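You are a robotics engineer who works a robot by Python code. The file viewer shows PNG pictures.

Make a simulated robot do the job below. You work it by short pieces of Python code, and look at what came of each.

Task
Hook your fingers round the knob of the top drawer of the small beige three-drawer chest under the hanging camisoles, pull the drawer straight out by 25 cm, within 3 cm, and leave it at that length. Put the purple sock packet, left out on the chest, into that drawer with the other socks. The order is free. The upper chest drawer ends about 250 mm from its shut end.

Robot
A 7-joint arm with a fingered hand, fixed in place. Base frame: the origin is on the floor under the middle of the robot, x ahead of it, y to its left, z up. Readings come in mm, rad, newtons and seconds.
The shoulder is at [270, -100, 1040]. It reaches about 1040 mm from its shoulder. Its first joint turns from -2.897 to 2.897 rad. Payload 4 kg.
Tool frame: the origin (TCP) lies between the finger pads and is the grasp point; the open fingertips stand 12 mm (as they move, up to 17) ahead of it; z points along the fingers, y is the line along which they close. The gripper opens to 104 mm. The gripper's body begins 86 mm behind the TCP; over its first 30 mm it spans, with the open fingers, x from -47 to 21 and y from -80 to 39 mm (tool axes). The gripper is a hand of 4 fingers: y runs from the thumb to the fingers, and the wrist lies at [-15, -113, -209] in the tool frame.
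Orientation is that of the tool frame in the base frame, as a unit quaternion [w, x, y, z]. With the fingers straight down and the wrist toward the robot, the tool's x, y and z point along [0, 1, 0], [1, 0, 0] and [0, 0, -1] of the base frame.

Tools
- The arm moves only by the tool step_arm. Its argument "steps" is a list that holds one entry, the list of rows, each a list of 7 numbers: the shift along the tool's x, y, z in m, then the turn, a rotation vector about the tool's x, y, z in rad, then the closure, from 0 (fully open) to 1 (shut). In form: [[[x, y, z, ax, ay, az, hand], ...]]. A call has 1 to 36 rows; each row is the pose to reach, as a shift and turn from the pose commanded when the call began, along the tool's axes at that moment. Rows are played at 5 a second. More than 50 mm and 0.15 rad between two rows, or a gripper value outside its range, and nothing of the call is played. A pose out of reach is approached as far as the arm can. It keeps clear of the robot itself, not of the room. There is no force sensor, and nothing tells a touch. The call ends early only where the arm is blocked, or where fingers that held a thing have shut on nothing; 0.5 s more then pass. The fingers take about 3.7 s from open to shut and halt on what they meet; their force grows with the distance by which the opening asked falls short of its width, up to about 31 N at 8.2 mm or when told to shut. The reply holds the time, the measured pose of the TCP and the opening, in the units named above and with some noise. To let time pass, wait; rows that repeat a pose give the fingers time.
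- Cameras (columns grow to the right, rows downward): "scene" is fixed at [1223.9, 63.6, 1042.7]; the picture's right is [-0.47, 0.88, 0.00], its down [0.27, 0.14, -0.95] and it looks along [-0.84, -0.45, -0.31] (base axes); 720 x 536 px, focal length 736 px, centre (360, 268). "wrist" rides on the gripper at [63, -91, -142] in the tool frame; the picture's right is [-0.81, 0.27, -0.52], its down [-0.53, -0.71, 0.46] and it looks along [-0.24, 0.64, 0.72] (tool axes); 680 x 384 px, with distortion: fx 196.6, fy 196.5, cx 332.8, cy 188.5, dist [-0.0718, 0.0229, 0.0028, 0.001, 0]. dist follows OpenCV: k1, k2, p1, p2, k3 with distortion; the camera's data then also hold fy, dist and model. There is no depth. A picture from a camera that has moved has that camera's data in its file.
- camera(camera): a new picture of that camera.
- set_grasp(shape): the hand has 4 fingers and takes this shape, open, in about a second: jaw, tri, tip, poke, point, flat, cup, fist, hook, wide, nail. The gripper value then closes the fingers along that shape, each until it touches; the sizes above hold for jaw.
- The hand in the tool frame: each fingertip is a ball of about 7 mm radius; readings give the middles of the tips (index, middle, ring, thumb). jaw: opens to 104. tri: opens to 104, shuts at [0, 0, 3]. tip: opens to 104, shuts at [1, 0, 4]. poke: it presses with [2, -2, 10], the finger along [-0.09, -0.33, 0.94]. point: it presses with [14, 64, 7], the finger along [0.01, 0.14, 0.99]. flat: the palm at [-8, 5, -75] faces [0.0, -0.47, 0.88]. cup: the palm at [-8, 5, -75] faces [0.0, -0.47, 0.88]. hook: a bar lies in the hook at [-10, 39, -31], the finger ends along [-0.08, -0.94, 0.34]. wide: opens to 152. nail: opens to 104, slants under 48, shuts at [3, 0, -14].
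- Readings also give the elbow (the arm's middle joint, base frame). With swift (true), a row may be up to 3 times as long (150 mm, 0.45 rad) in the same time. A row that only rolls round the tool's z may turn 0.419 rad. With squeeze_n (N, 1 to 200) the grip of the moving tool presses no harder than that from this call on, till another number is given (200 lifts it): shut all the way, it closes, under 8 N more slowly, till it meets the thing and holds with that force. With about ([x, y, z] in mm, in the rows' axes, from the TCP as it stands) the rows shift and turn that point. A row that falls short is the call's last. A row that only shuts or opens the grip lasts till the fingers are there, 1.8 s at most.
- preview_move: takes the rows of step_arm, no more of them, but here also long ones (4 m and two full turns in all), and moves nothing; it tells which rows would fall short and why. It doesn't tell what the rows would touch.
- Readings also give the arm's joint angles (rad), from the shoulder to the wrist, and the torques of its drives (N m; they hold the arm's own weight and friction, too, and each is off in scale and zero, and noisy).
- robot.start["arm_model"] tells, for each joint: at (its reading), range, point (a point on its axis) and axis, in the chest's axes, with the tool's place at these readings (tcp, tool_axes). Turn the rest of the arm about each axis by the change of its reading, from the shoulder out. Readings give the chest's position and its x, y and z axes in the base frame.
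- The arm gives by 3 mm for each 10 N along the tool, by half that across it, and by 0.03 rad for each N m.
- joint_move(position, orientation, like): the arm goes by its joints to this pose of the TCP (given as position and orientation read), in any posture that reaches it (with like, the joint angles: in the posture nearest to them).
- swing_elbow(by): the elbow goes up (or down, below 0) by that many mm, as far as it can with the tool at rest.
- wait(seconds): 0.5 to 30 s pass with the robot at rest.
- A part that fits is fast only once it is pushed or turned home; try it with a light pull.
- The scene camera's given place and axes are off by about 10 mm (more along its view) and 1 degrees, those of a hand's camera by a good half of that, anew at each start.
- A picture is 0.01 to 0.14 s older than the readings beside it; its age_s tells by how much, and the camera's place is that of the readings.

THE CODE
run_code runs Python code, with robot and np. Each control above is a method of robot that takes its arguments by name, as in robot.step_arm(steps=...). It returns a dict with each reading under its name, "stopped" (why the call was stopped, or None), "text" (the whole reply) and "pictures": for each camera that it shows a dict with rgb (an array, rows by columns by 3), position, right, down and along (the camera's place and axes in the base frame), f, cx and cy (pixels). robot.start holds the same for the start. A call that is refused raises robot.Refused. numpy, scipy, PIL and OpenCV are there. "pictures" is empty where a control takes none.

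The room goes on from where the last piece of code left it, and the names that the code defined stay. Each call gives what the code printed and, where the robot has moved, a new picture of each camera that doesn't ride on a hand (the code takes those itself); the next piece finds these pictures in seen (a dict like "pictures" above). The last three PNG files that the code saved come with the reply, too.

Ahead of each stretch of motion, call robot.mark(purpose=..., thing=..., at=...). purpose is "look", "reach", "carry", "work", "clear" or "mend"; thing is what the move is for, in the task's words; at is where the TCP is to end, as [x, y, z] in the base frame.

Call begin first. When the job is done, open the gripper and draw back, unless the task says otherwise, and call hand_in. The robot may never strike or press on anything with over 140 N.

Request:
begin()

```text
The code runs in /workdir/runs/start0.
time: 0.0
position: [696.6, -245.9, 929.6]
orientation: [-0.001, 0.707, 0.707, 0.001]
grip_width: 103.8
shape: jaw
fingertips: [[6.3, 58.4, 2.8], [-10.7, 59.3, 4.9], [-27.7, 58.5, -0.2], [0.8, -59.2, 1.7]]
joint angles: [0.478, 0.209, 0.003, 2.41, -1.333, -0.286, 0.934]
joint torques: [0.83, -14.47, 0.4, -4.88, 0.25, -0.56, 0.05]
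elbow: [381.3, -160.6, 1446.8]
chest position: [271.5, -0.6, 1038.7]
chest axes: [[1.0, -0.0004, -0.0016], [0.0004, 1.0, 0.0012], [0.0016, -0.0012, 1.0]]
at 0 s; pictures: scene
```

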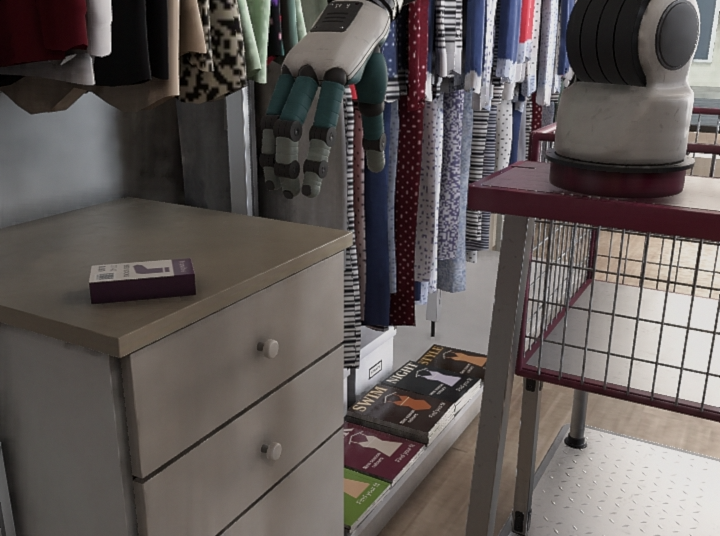

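```python
from PIL import Image
print(robot.start.keys())
print(robot.start['text'])
print(robot.start['arm_model'])
s=robot.camera(camera='scene'); w=robot.camera(camera='wrist')
S0=s['pictures']['scene']; W0=w['pictures']['wrist']
for p in (S0,W0): print({k:v for k,v in p.items() if k!='rgb'})
Image.fromarray(S0['rgb']).resize((1440,1072),Image.LANCZOS).save('s0.png')
Image.fromarray(W0['rgb']).resize((1360,768),Image.LANCZOS).save('w0.png')
```

```text
dict_keys(['stopped', 'text', 'time', 'position', 'orientation', 'grip_width', 'shape', 'fingertips', 'joint angles', 'joint torques', 'elbow', 'chest position', 'chest axes', 'pictures', 'arm_model'])
time: 0.0
position: [696.6, -245.9, 929.6]
orientation: [-0.001, 0.707, 0.707, 0.001]
grip_width: 103.8
shape: jaw
fingertips: [[6.3, 58.4, 2.8], [-10.7, 59.3, 4.9], [-27.7, 58.5, -0.2], [0.8, -59.2, 1.7]]
joint angles: [0.478, 0.209, 0.003, 2.41, -1.333, -0.286, 0.934]
joint torques: [0.83, -14.47, 0.4, -4.88, 0.25, -0.56, 0.05]
elbow: [381.3, -160.6, 1446.8]
chest position: [271.5, -0.6, 1038.7]
chest axes: [[1.0, -0.0004, -0.0016], [0.0004, 1.0, 0.0012], [0.0016, -0.0012, 1.0]]
{'at': [0.47892, 0.20892, 0.00419, 2.411, -1.33273, -0.28606, 0.93358], 'range': [[-2.86234, 2.86234], [-1.46608, 2.05949], [-2.56563, 2.56563], [0.03491, 2.56563], [-2.86234, 2.86234], [-2.00713, 2.00713], [-3.00197, 3.00197]], 'point': [[-1.4, -99.0, -142.8], [-1.6, -98.8, 1.2], [21.6, -110.8, 125.7], [110.6, -156.7, 408.0], [195.0, -200.0, 323.8], [308.7, -258.4, 102.4], [351.0, -258.5, 46.5]], 'axis': [[0.0016, -0.0012, -1.0], [0.4608, 0.8875, -0.0003], [0.1825, -0.0944, 0.9787], [0.4571, 0.8894, 0.0006], [0.445, -0.2281, -0.866], [-0.6406, 0.5946, -0.4858], [0.6035, -0.0013, -0.7974]], 'slides': [False, False, False, False, False, False, False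], 'tcp': [422.6, -243.7, -106.6], 'tool_axes': [[0.0004, 1.0, -0.0012], [1.0, -0.0004, 0.0021], [0.0021, -0.0012, -1.0]]}
{'position': array([1223.9,   63.6, 1042.7]), 'right': array([-0.4741,  0.8805,  0.    ]), 'down': array([ 0.2689,  0.1448, -0.9522]), 'along': array([-0.8384, -0.4515, -0.3054]), 'f': 736.3, 'cx': 360.0, 'cy': 268.0, 'age_s': 0.103}
{'position': array([ 607.1, -183.1, 1072.7]), 'right': array([ 0.2755, -0.8108,  0.5164]), 'down': array([-0.7133, -0.5326, -0.4556]), 'along': array([ 0.6445, -0.2428, -0.725 ]), 'f': 196.6, 'cx': 332.8, 'cy': 188.5, 'fy': 196.5, 'dist': array([-0.0718,  0.0229,  0.0028,  0.001 ,  0.    ]), 'model': 'radial', 'age_s': 0.129}
at 0 s; pictures: s0.png, w0.png
```

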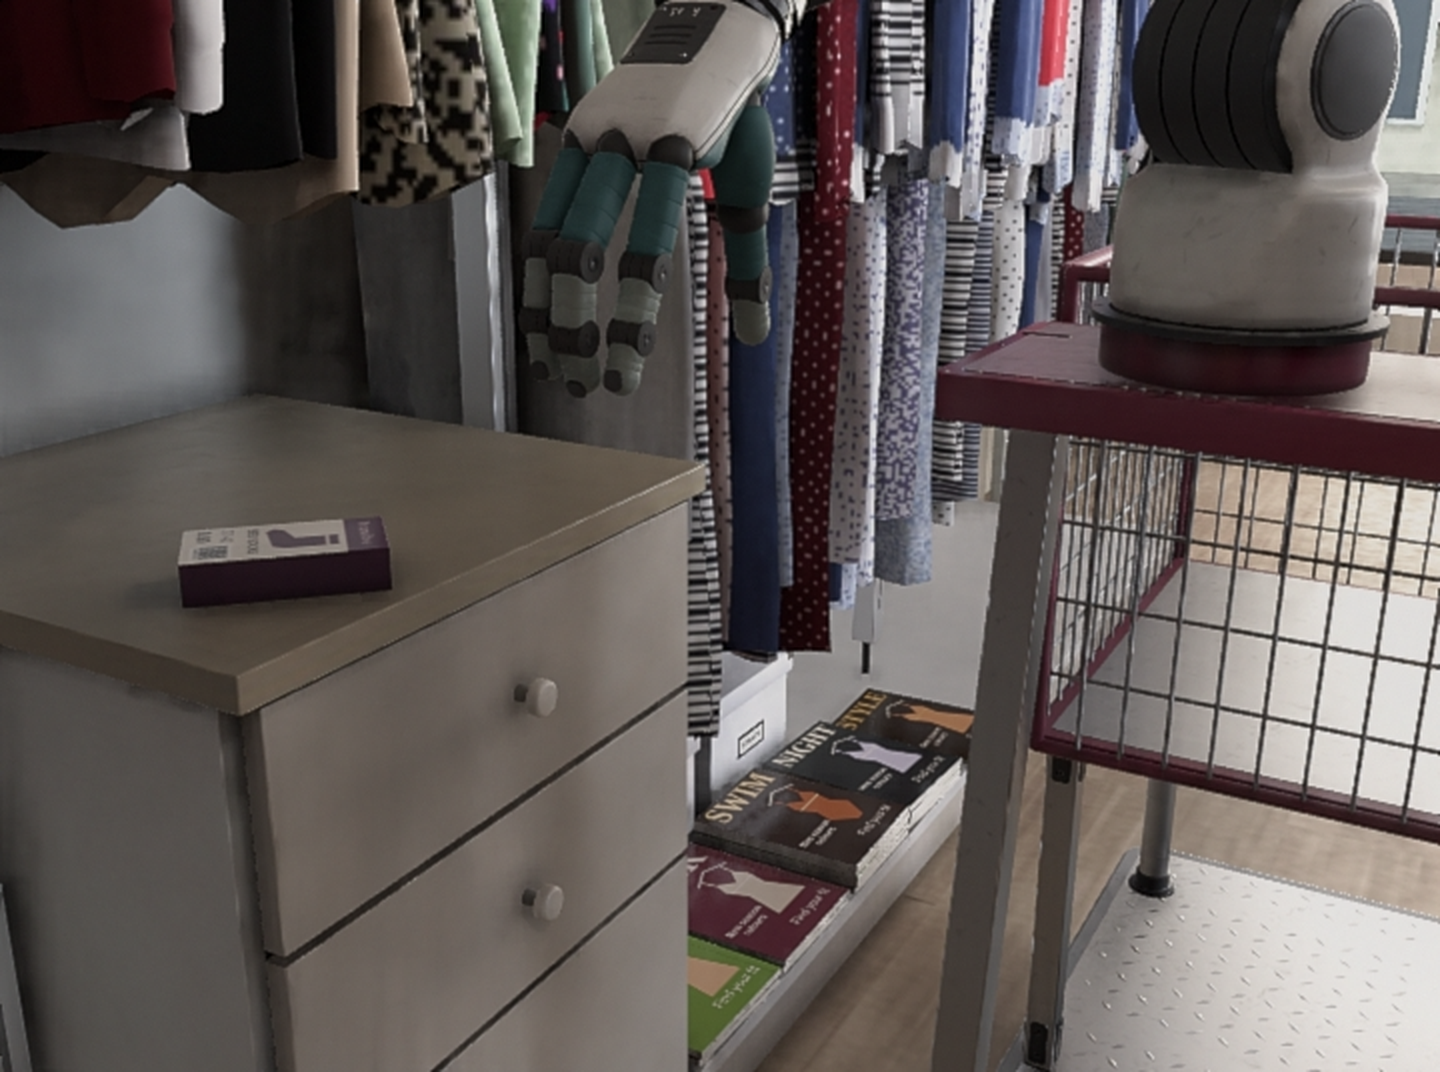

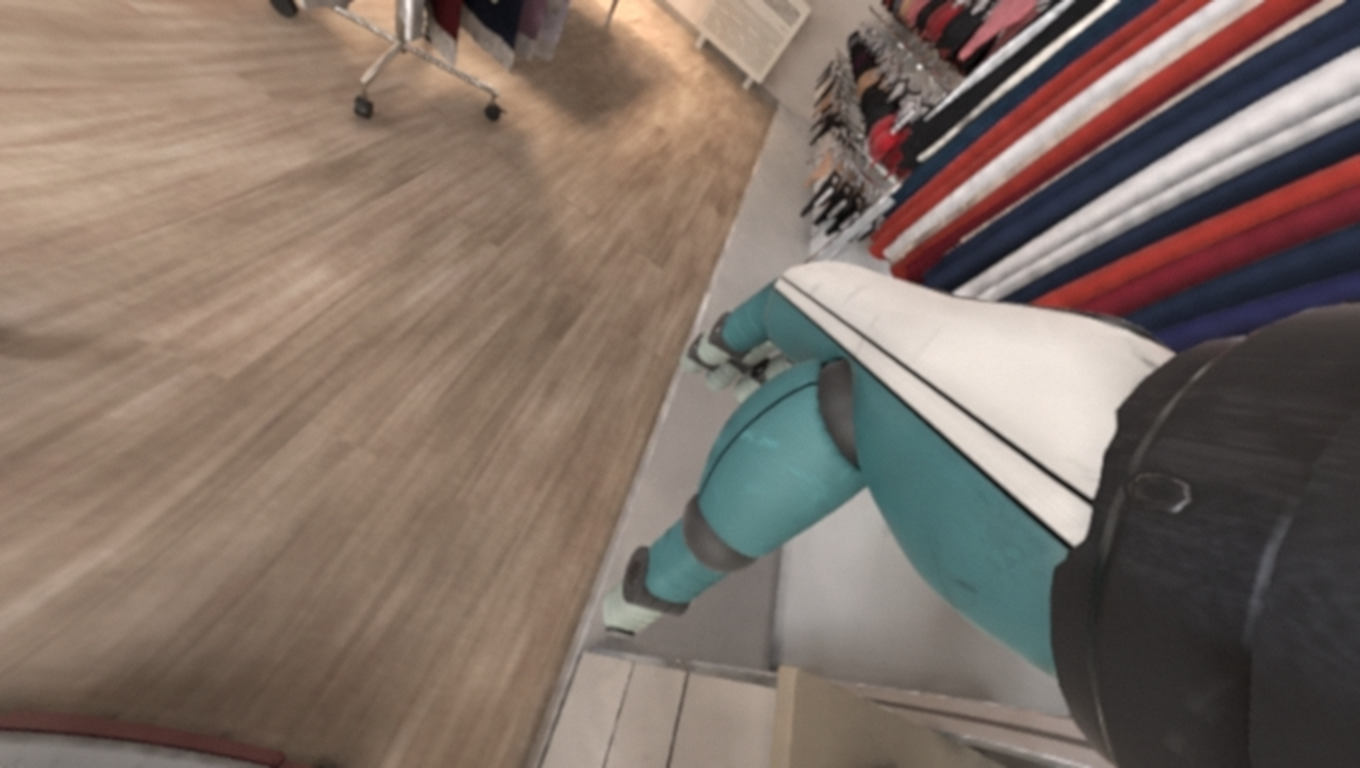

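```python
import cv2
from scipy.spatial.transform import Rotation as Rot
def camR(p):
    M=np.array([p['right'],p['down'],p['along']]).T
    u,s,vt=np.linalg.svd(M); return u@vt
def ray(p,u,v):
    if 'dist' in p:
        K=np.array([[p['f'],0,p['cx']],[0,p['fy'],p['cy']],[0,0,1]])
        x=cv2.undistortPointsIter(np.array([[[u,v]]],float),K,np.array(p['dist']),None,None,(3,100,1e-9))[0,0]
    else: x=[(u-p['cx'])/p['f'],(v-p['cy'])/p['f']]
    d=camR(p)@np.array([x[0],x[1],1]); return d/np.linalg.norm(d)
def proj(p,X):
    X=np.atleast_2d(np.array(X,float)); c=(X-p['position'])@camR(p)
    if 'dist' in p:
        K=np.array([[p['f'],0,p['cx']],[0,p['fy'],p['cy']],[0,0,1]])
        return cv2.projectPoints(c,np.zeros(3),np.zeros(3),K,np.array(p['dist']))[0][:,0]
    return np.c_[c[:,0]/c[:,2]*p['f']+p['cx'],c[:,1]/c[:,2]*p['f']+p['cy']]
def tri(obs):
    A=np.zeros((3,3));b=np.zeros(3)
    for p,u,v in obs:
        d=ray(p,u,v);M=np.eye(3)-np.outer(d,d);A+=M;b+=M@p['position']
    X=np.linalg.solve(A,b)
    return X,[np.linalg.norm(np.cross(X-p['position'],ray(p,u,v))) for p,u,v in obs]
def onpl(p,u,v,n,c):
    d=ray(p,u,v);n=np.array(n,float);return p['position']+d*(c-n@p['position'])/(n@d)
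def crop(p,x0,y0,x1,y1,k,name,gain=1,pts=None):
    im=p['rgb'][y0:y1,x0:x1].astype(float)*gain
    im=cv2.resize(np.clip(im,0,255).astype(np.uint8),None,fx=k,fy=k,interpolation=cv2.INTER_CUBIC)
    st=10 if k>=6 else 20 if k>=3 else 50
    for x in range((x0//st+1)*st,x1,st):
        X=int((x-x0+.5)*k);cv2.line(im,(X,0),(X,8),(255,255,0),1);cv2.putText(im,str(x),(X-12,20),0,.4,(255,255,0),1)
    for y in range((y0//st+1)*st,y1,st):
        Y=int((y-y0+.5)*k);cv2.line(im,(0,Y),(8,Y),(255,255,0),1);cv2.putText(im,str(y),(10,Y+4),0,.4,(255,255,0),1)
    if pts is not None:
        for u,v in pts: cv2.circle(im,(int((u-x0+.5)*k),int((v-y0+.5)*k)),3,(255,0,0),-1)
    Image.fromarray(im).save(name)
def qR(q): return Rot.from_quat([q[1],q[2],q[3],q[0]]).as_matrix()
def Rq(R):
    q=Rot.from_matrix(R).as_quat(); return [q[3],q[0],q[1],q[2]]
np.set_printoptions(precision=3,suppress=True)
st=robot.start
tips=np.array(st['position'])+np.array(st['fingertips'])@qR(st['orientation']).T
print(tips, proj(S0,tips), proj(W0,tips))
crop(S0,240,100,400,260,6,'a.png',1.4,proj(S0,tips))
crop(S0,235,320,305,480,8,'b.png',1.4)
crop(W0,250,140,480,384,5,'c.png',1,proj(W0,tips))
```

```text
[[ 755.    -239.592  926.818]
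 [ 755.9   -256.586  924.67 ]
 [ 755.1   -273.6    929.722]
 [ 637.4   -245.095  927.902]] [[301.871 190.33 ]
 [282.863 191.135]
 [265.226 182.526]
 [366.935 165.102]] [[343.059 180.332]
 [354.249 188.908]
 [368.599 195.425]
 [310.498 295.685]]
at 0 s; pictures: a.png, b.png, c.png
```

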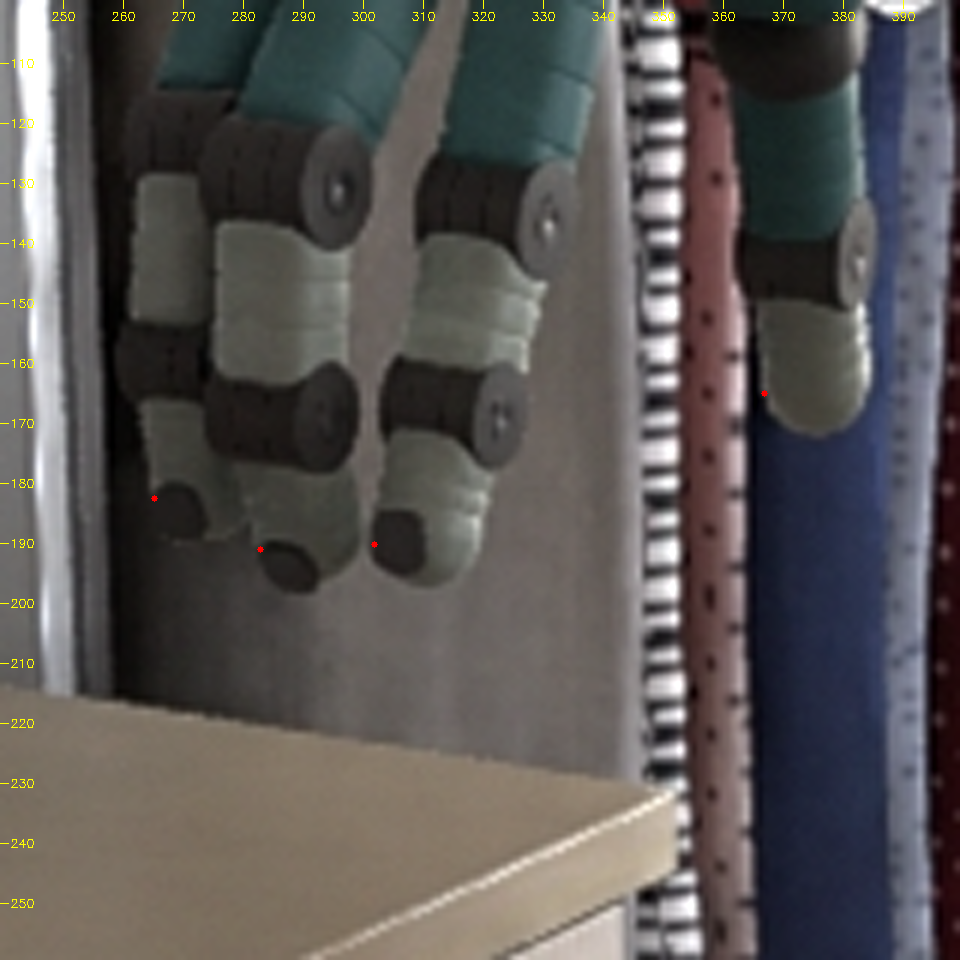

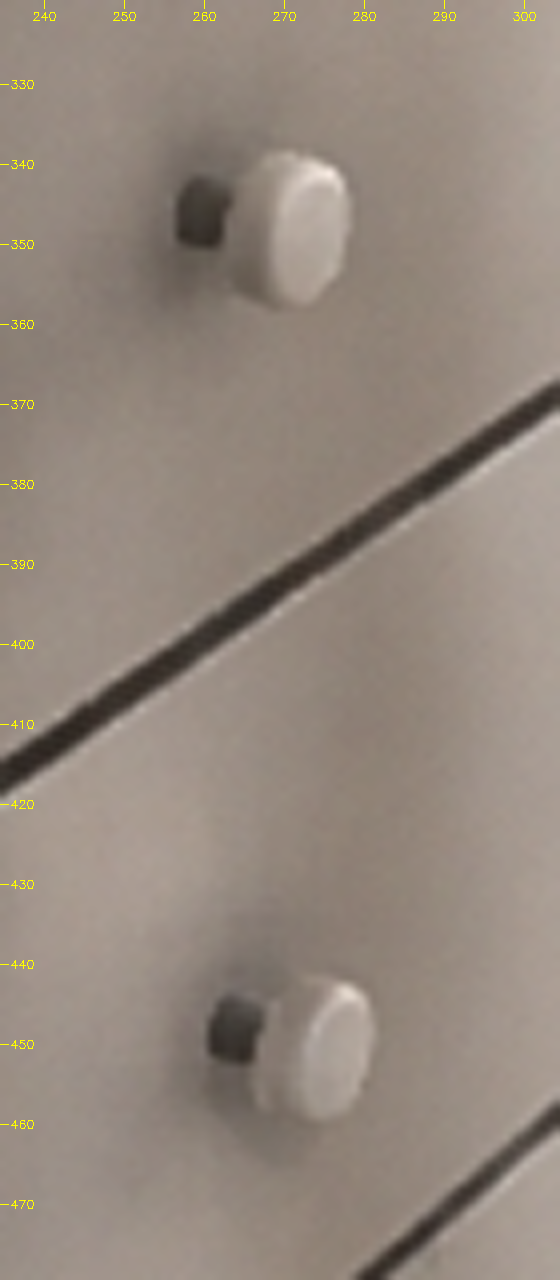

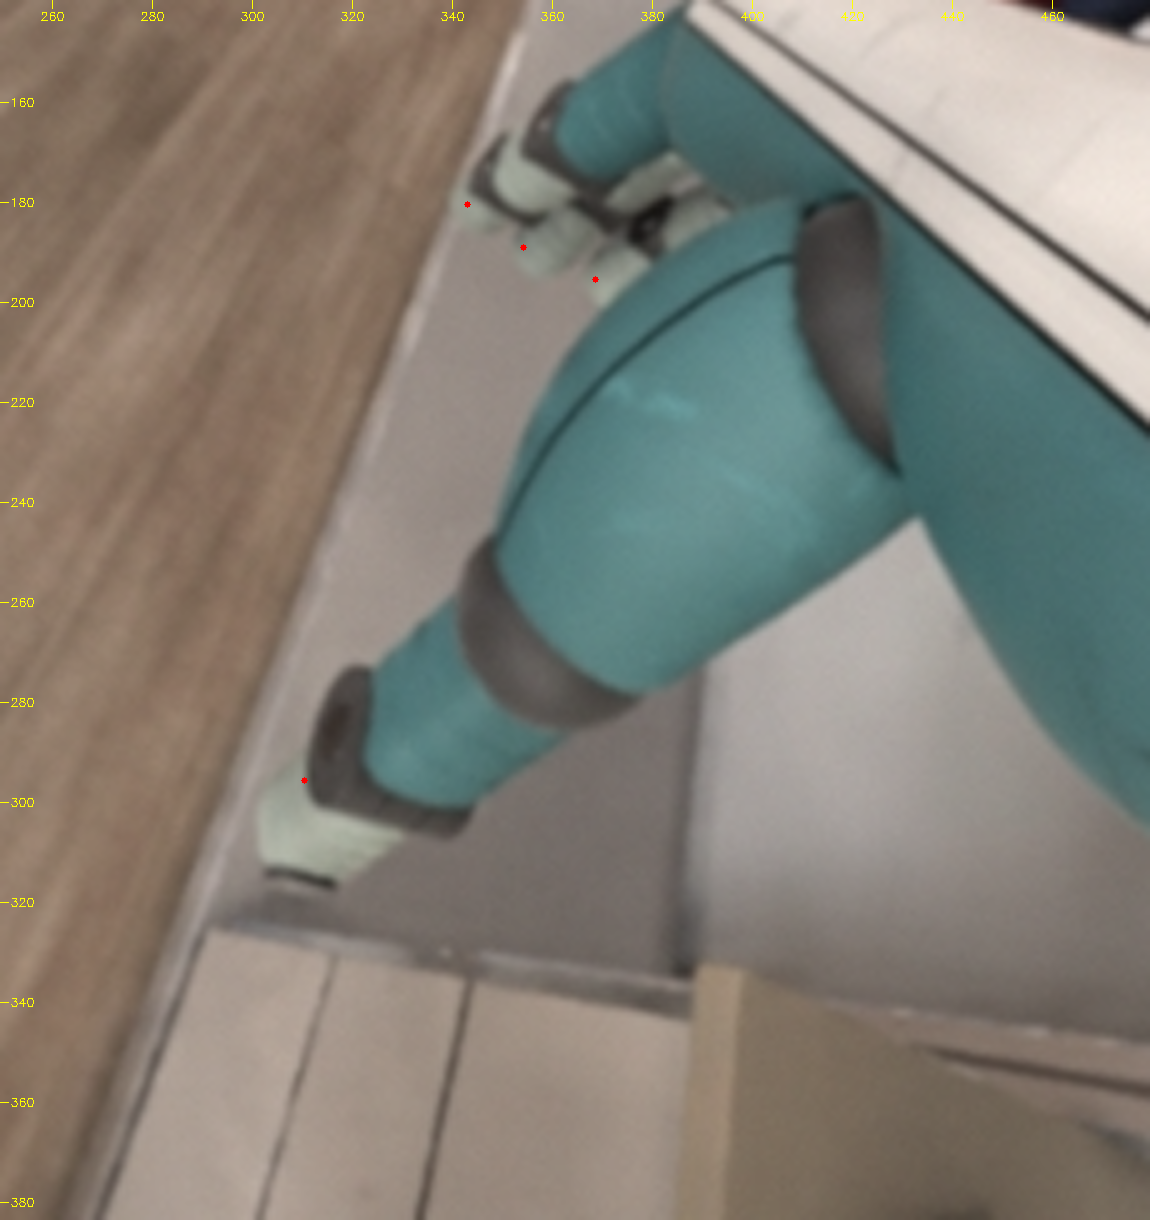

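```python
crop(S0,70,240,210,380,8,'a.png',1.6)
crop(S0,100,440,260,536,6,'b.png',1.6)
crop(S0,0,180,370,450,3,'c.png',1.6)
Sc=dict(S0);Sc['cx']=368;Sc['cy']=266.5
Wc=dict(W0);Wc['cx']+=3;Wc['cy']+=3
for s_,w_ in [((119,338),(398,333)),((119,357),(389,332)),((143,480),(343.5,336))]:
    print(tri([(Sc,*s_),(Wc,*w_)]),tri([(S0,*s_),(W0,*w_)]))
```

```text
(array([ 688.255, -541.344,  716.327]), [np.float64(0.9696841098700061), np.float64(0.9696841098699881)]) (array([ 682.402, -539.677,  720.021]), [np.float64(5.966697339791938), np.float64(5.96669733979177)])
(array([ 689.04 , -541.948,  691.929]), [np.float64(0.961432376110317), np.float64(0.9614323761101911)]) (array([ 682.991, -540.954,  695.388]), [np.float64(4.368628556467291), np.float64(4.368628556467265)])
(array([ 669.635, -544.213,  518.495]), [np.float64(2.756893940950479), np.float64(2.756893940950324)]) (array([ 662.679, -546.224,  520.29 ]), [np.float64(4.675396866018346), np.float64(4.67539686601845)])
at 0 s; pictures: a.png, b.png, c.png
```

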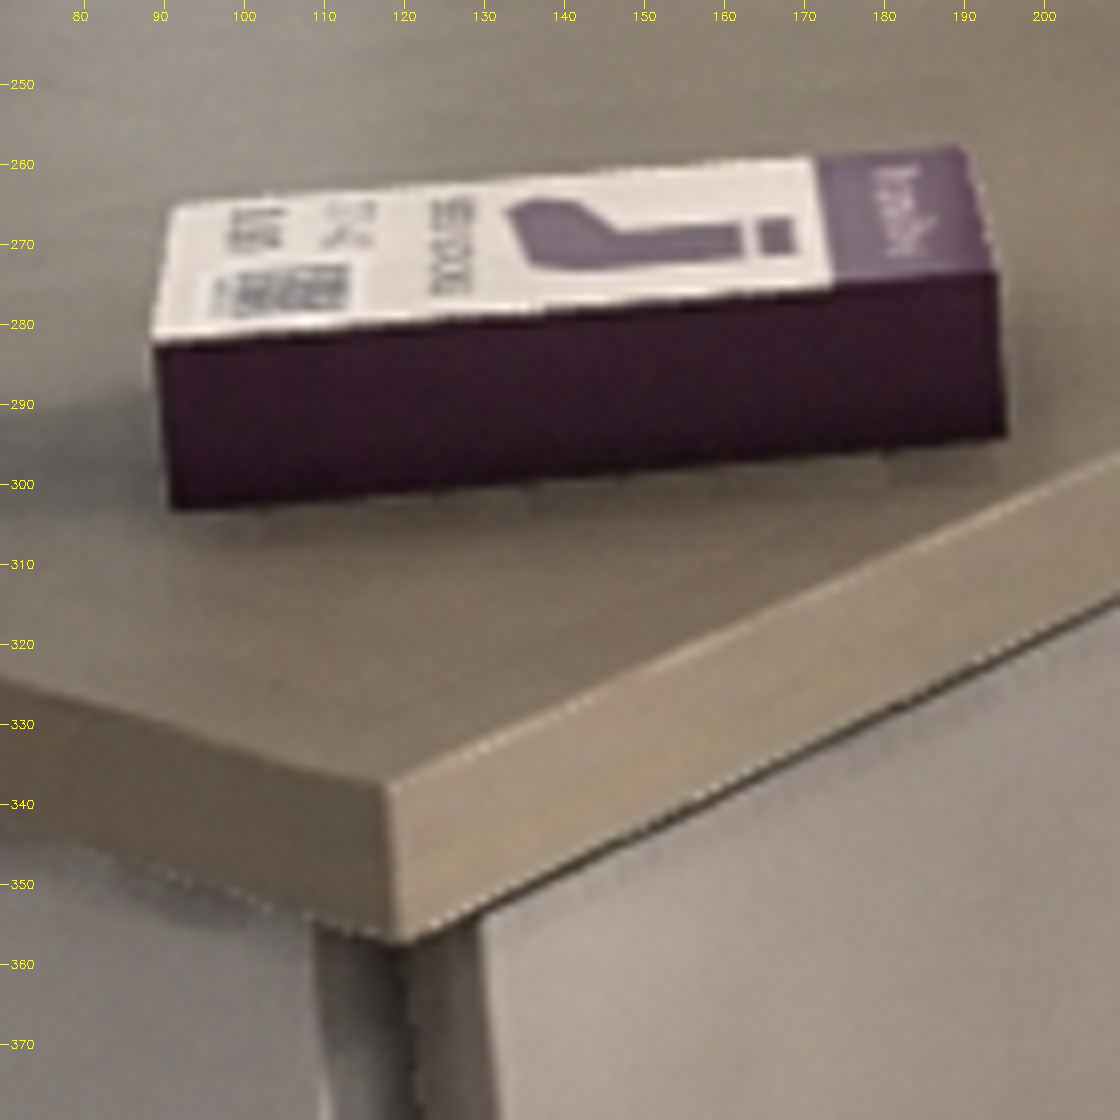

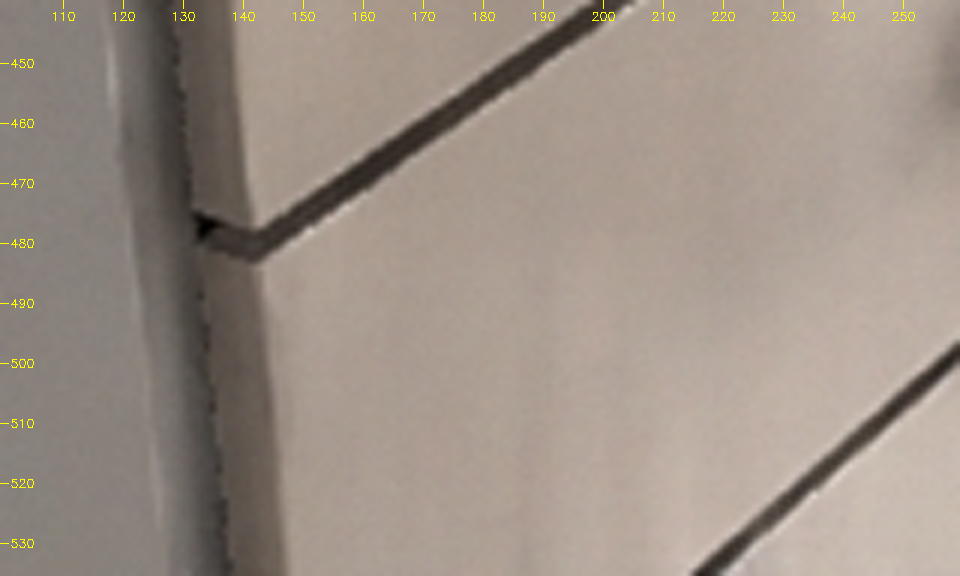

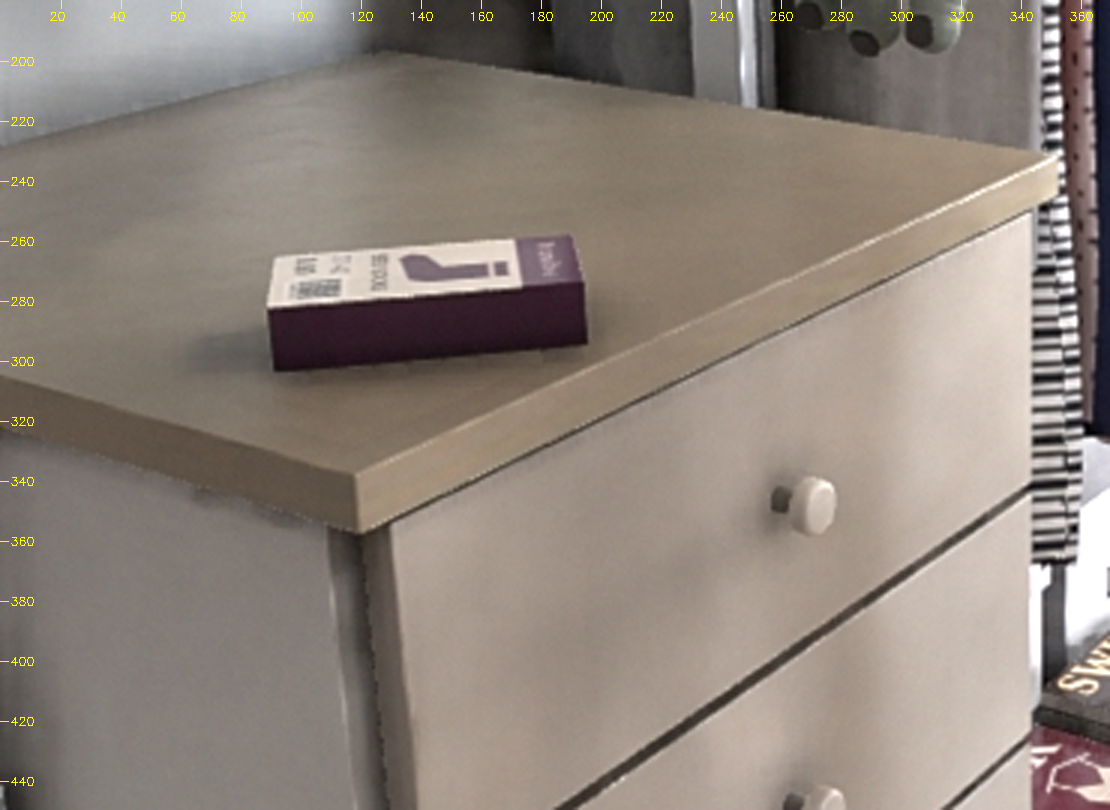

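```python
Z=717
for n,(u,v) in dict(near=(118.5,338),right=(352.5,231.5),far=(129,197),l1=(0,304),l2=(0,228),pk1=(91,303),pk2=(195,294)).items():
    print(n,onpl(Sc,u,v,[0,0,1],Z),onpl(S0,u,v,[0,0,1],Z+3))
for h in (26,28,30):
  print(h,[onpl(Sc,u,v,[0,0,1],Z+h) for u,v in [(88.5,282),(194,273.5),(189.5,258),(91,265)]])
for n,(u,v) in dict(stem=(259.5,346),stem2=(263.5,448),dl=(143,480),dr=(343.5,343),tl=(130,354),tr=(343.5,250)).items():
    print(n,onpl(Sc,u,v,[0,1,0],-545))
for n,(u,v) in dict(c1=(470,187),c2=(517,163)).items():
  for z in (820,840,860): print(n,onpl(Sc,u,v,[0,0,1],z))
print(proj(Sc,[[270,-100,z] for z in (800,820,840,860,900,1040)]))
```

```text
near [ 690.473 -538.694  717.   ] [ 688.152 -528.513  720.   ]
right [ 170.707 -533.463  717.   ] [ 165.446 -520.82   720.   ]
far [  151.116 -1071.209   717.   ] [  142.733 -1056.961   720.   ]
l1 [ 682.992 -750.091  717.   ] [ 679.795 -738.539  720.   ]
l2 [  439.638 -1082.013   717.   ] [  433.67  -1068.346   720.   ]
pk1 [ 626.547 -652.742  717.   ] [ 623.53  -641.538  720.   ]
pk2 [ 539.048 -560.091  717.   ] [ 536.049 -549.057  720.   ]
26 [array([ 622.783, -657.12 ,  743.   ]), array([ 534.067, -563.67 ,  743.   ]), array([ 484.286, -614.96 ,  743.   ]), array([ 571.512, -709.684,  743.   ])]
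28 [array([ 626.794, -652.311,  745.   ]), array([ 538.67 , -559.484,  745.   ]), array([ 489.221, -610.431,  745.   ]), array([ 575.866, -704.524,  745.   ])]
30 [array([ 630.806, -647.501,  747.   ]), array([ 543.274, -555.298,  747.   ]), array([ 494.157, -605.903,  747.   ]), array([ 580.219, -699.363,  747.   ])]
stem [ 428.145 -545.     603.427]
stem2 [ 430.614 -545.     434.778]
dl [ 671.796 -545.     521.12 ]
dr [ 185.407 -545.     514.31 ]
tl [ 670.895 -545.     688.335]
tr [ 181.94  -545.     685.509]
c1 [ 198.173 -315.783  820.   ]
c1 [ 290.291 -281.711  840.   ]
c1 [ 382.408 -247.64   860.   ]
c2 [ -38.068 -317.59   820.   ]
c2 [  75.265 -283.356  840.   ]
c2 [ 188.599 -249.123  860.   ]
[[607.456 228.364]
 [609.009 213.225]
 [610.583 197.888]
 [612.177 182.349]
 [615.429 150.652]
 [627.527  32.734]]
at 0 s; pictures: none, as the robot has not moved
```

```python
def avg(cam,n=6):
    ps=[robot.camera(camera=cam) for i in range(n)]
    P=dict(ps[-1]['pictures'][cam])
    P['rgb']=np.mean([p['pictures'][cam]['rgb'].astype(float) for p in ps],0).round().astype(np.uint8)
    for k in ('position','right','down','along'): P[k]=np.mean([p['pictures'][cam][k] for p in ps],0)
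    P['reads']=[{k:v for k,v in p.items() if k!='pictures'} for p in ps]
    return P
S0=avg('scene');W0=avg('wrist')
print(S0['reads'][0]['text'])
robot.mark(purpose='reach',thing='knob of the top drawer',at=[440,-490,603])
r=robot.set_grasp(shape='hook');print(r['text'])
S1=avg('scene');W1=avg('wrist');r1=r
def tipsW(r): return np.array(r['position'])+np.array(r['fingertips'])@qR(r['orientation']).T
crop(S1,240,0,460,220,5,'a.png',1.4,proj(Sc,tipsW(r)))
crop(W1,150,80,500,384,3,'b.png',1,proj(W1,tipsW(r)))
crop(S1,440,100,720,536,3,'c.png',1.3)
```

```text
taken
time: 1.6
position: [697.1, -245.7, 930.0]
orientation: [-0.001, 0.707, 0.707, 0.001]
grip_width: 40.3
shape: hook
fingertips: [[7.1, 33.5, -15.7], [-10.1, 38.7, -9.2], [-29.2, 34.6, -12.6], [49.6, 49.0, -41.9]]
joint angles: [0.48, 0.209, 0.005, 2.409, -1.344, -0.284, 0.946]
joint torques: [0.69, -14.54, 0.02, -5.06, 0.3, -0.63, 0.07]
elbow: [381.3, -160.6, 1446.8]
chest position: [271.5, -0.5, 1038.7]
chest axes: [[1.0, 0.0, -0.0016], [0.0, 1.0, 0.0012], [0.0016, -0.0012, 1.0]]
at 2 s; pictures: scene, a.png, b.png, c.png
```

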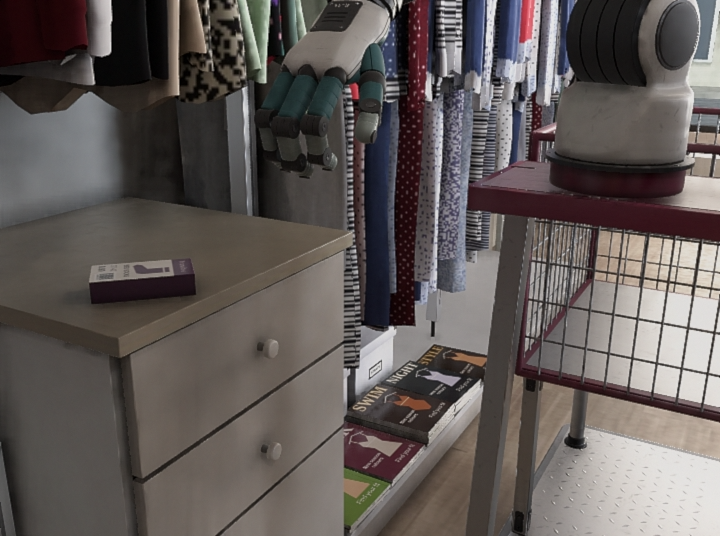

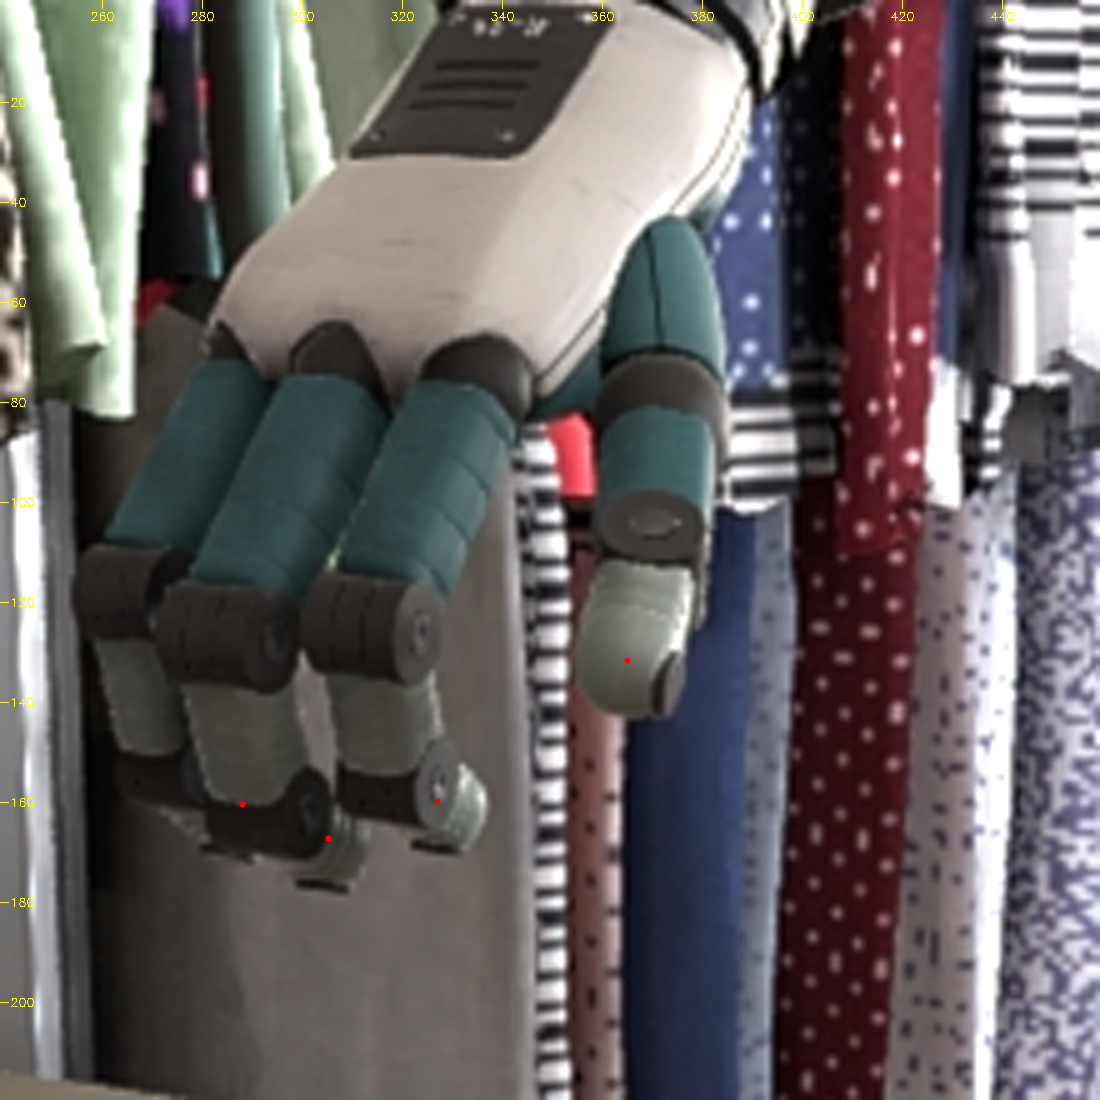

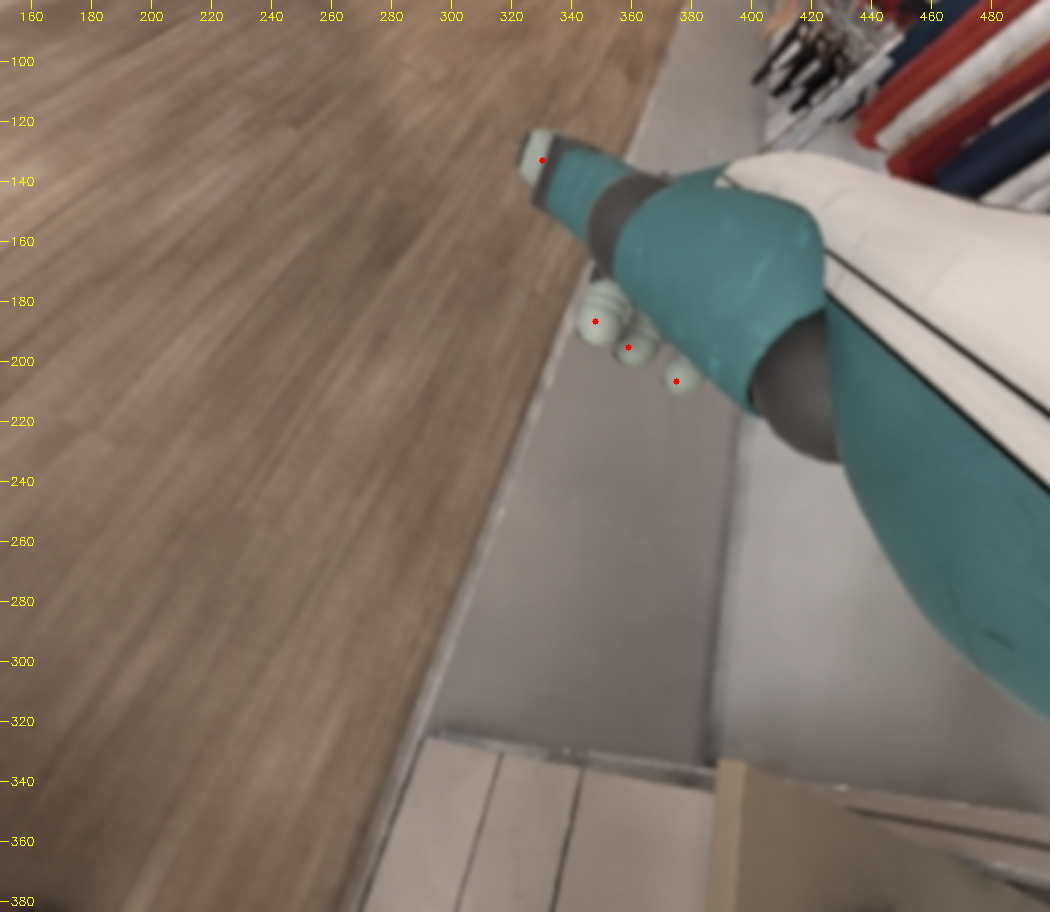

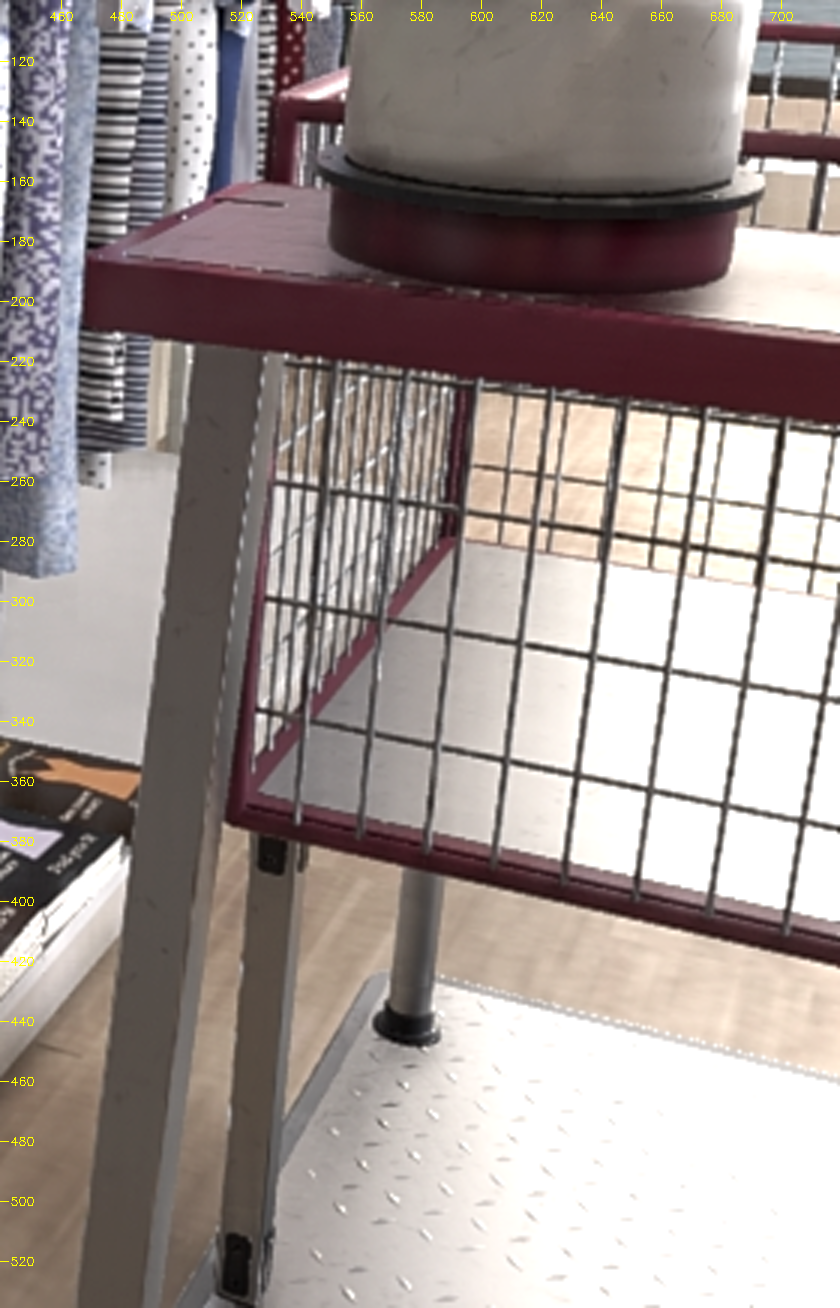

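```python
crop(S1,248,330,288,366,24,'a.png',1.5)
crop(W1,330,165,400,220,14,'b.png',1.2,proj(W1,tipsW(r1)))
for n,(u,v) in dict(ptl=(504,215),ptr=(528,217),pbl=(466,530),pbr=(488,530),pl=(469,186),pl2=(467,209),pr=(719,211),bk=(516,374),bk2=(719,421)).items():
    print(n,onpl(Sc,u,v,[1,0,0],370))
print(np.mean([x['fingertips'] for x in S1['reads']+W1['reads']],0), np.mean([x['position'] for x in S1['reads']+W1['reads']],0))
am=robot.start['arm_model']
CP=np.array(st['chest position']);CA=np.array([[1,0,-.0016],[0,1,.0012],[.0016,-.0012,1]]).T
q0=np.array(am['at']);QR=np.array(am['range'])
def fk(q,pts=False):
    R=np.eye(3);t=np.zeros(3);P=[]
    for i in range(7):
        a=np.array(am['axis'][i]);a/=np.linalg.norm(a);p=np.array(am['point'][i])
        P.append(CP+CA@(R@p+t))
        Ri=Rot.from_rotvec(a*(q[i]-q0[i])).as_matrix()
        t=R@(p-Ri@p)+t;R=R@Ri
    X=CP+CA@(R@np.array(am['tcp'])+t);RR=CA@R@np.array(am['tool_axes']).T
    return (X,RR,np.array(P)) if pts else (X,RR)
print(fk(q0,True))
from scipy.optimize import least_squares
def ik(X,R,qs,w=1.0):
    def f(q):
        x,r=fk(q);return np.r_[x-X,300*Rot.from_matrix(r@R.T).as_rotvec(),w*(q-qs)]
    s=least_squares(f,np.clip(qs,QR[:,0]+.02,QR[:,1]-.02),bounds=(QR[:,0]+.01,QR[:,1]-.01))
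    return s.x,np.linalg.norm(s.fun[:6])
def hookR(phi,a,yaw=0):
    phi=np.radians(phi);e=np.array([np.cos(phi),0,np.sin(phi)]);n=np.array([0,1,0.])
    b=np.radians(20-a)
    y=-e*np.cos(b)-n*np.sin(b); z=e*np.sin(b)-n*np.cos(b)
    return Rot.from_euler('z',yaw).as_matrix()@np.array([np.cross(y,z),y,z]).T
kt=np.array([-19.5,28,-11.])
for phi in (20,0,-30,-45,-60,-90):
    R=hookR(phi,10)
    for q5,q6 in ((-1.5,1.5),(1.5,1.5),(-1.5,-1.5),(1.5,-1.5)):
        q=np.array([.6,1.4,0,1.9,q5,q6,0.])
        out=[]
        for y in (-537,-287):
            q,e=ik(np.array([428,y,603])-R@kt,R,q);P=fk(q,True)[2];out.append((q.round(2),round(e,1),P[3].round(),P[5].round()))
        print(phi,*out[0],'|',*out[1])
```

```text
ptl [ 370.    -206.606  826.867]
ptr [ 370.    -176.57   827.877]
pbl [ 370.    -235.917  357.499]
pbr [ 370.    -203.325  369.345]
pl [ 370.    -253.599  858.435]
pl2 [ 370.    -254.956  828.987]
pr [370.     30.021 858.777]
bk [ 370.    -178.265  618.412]
bk2 [370.     62.45  614.716]
Traceback (most recent call last):
  File "code6", line 6, in <module>
    print(np.mean([x['fingertips'] for x in S1['reads']+W1['reads']],0), np.mean([x['position'] for x in S1['reads']+W1['reads']],0))
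                   ~^^^^^^^^^^^^^^
KeyError: 'fingertips'
at 2 s; pictures: a.png, b.png
```

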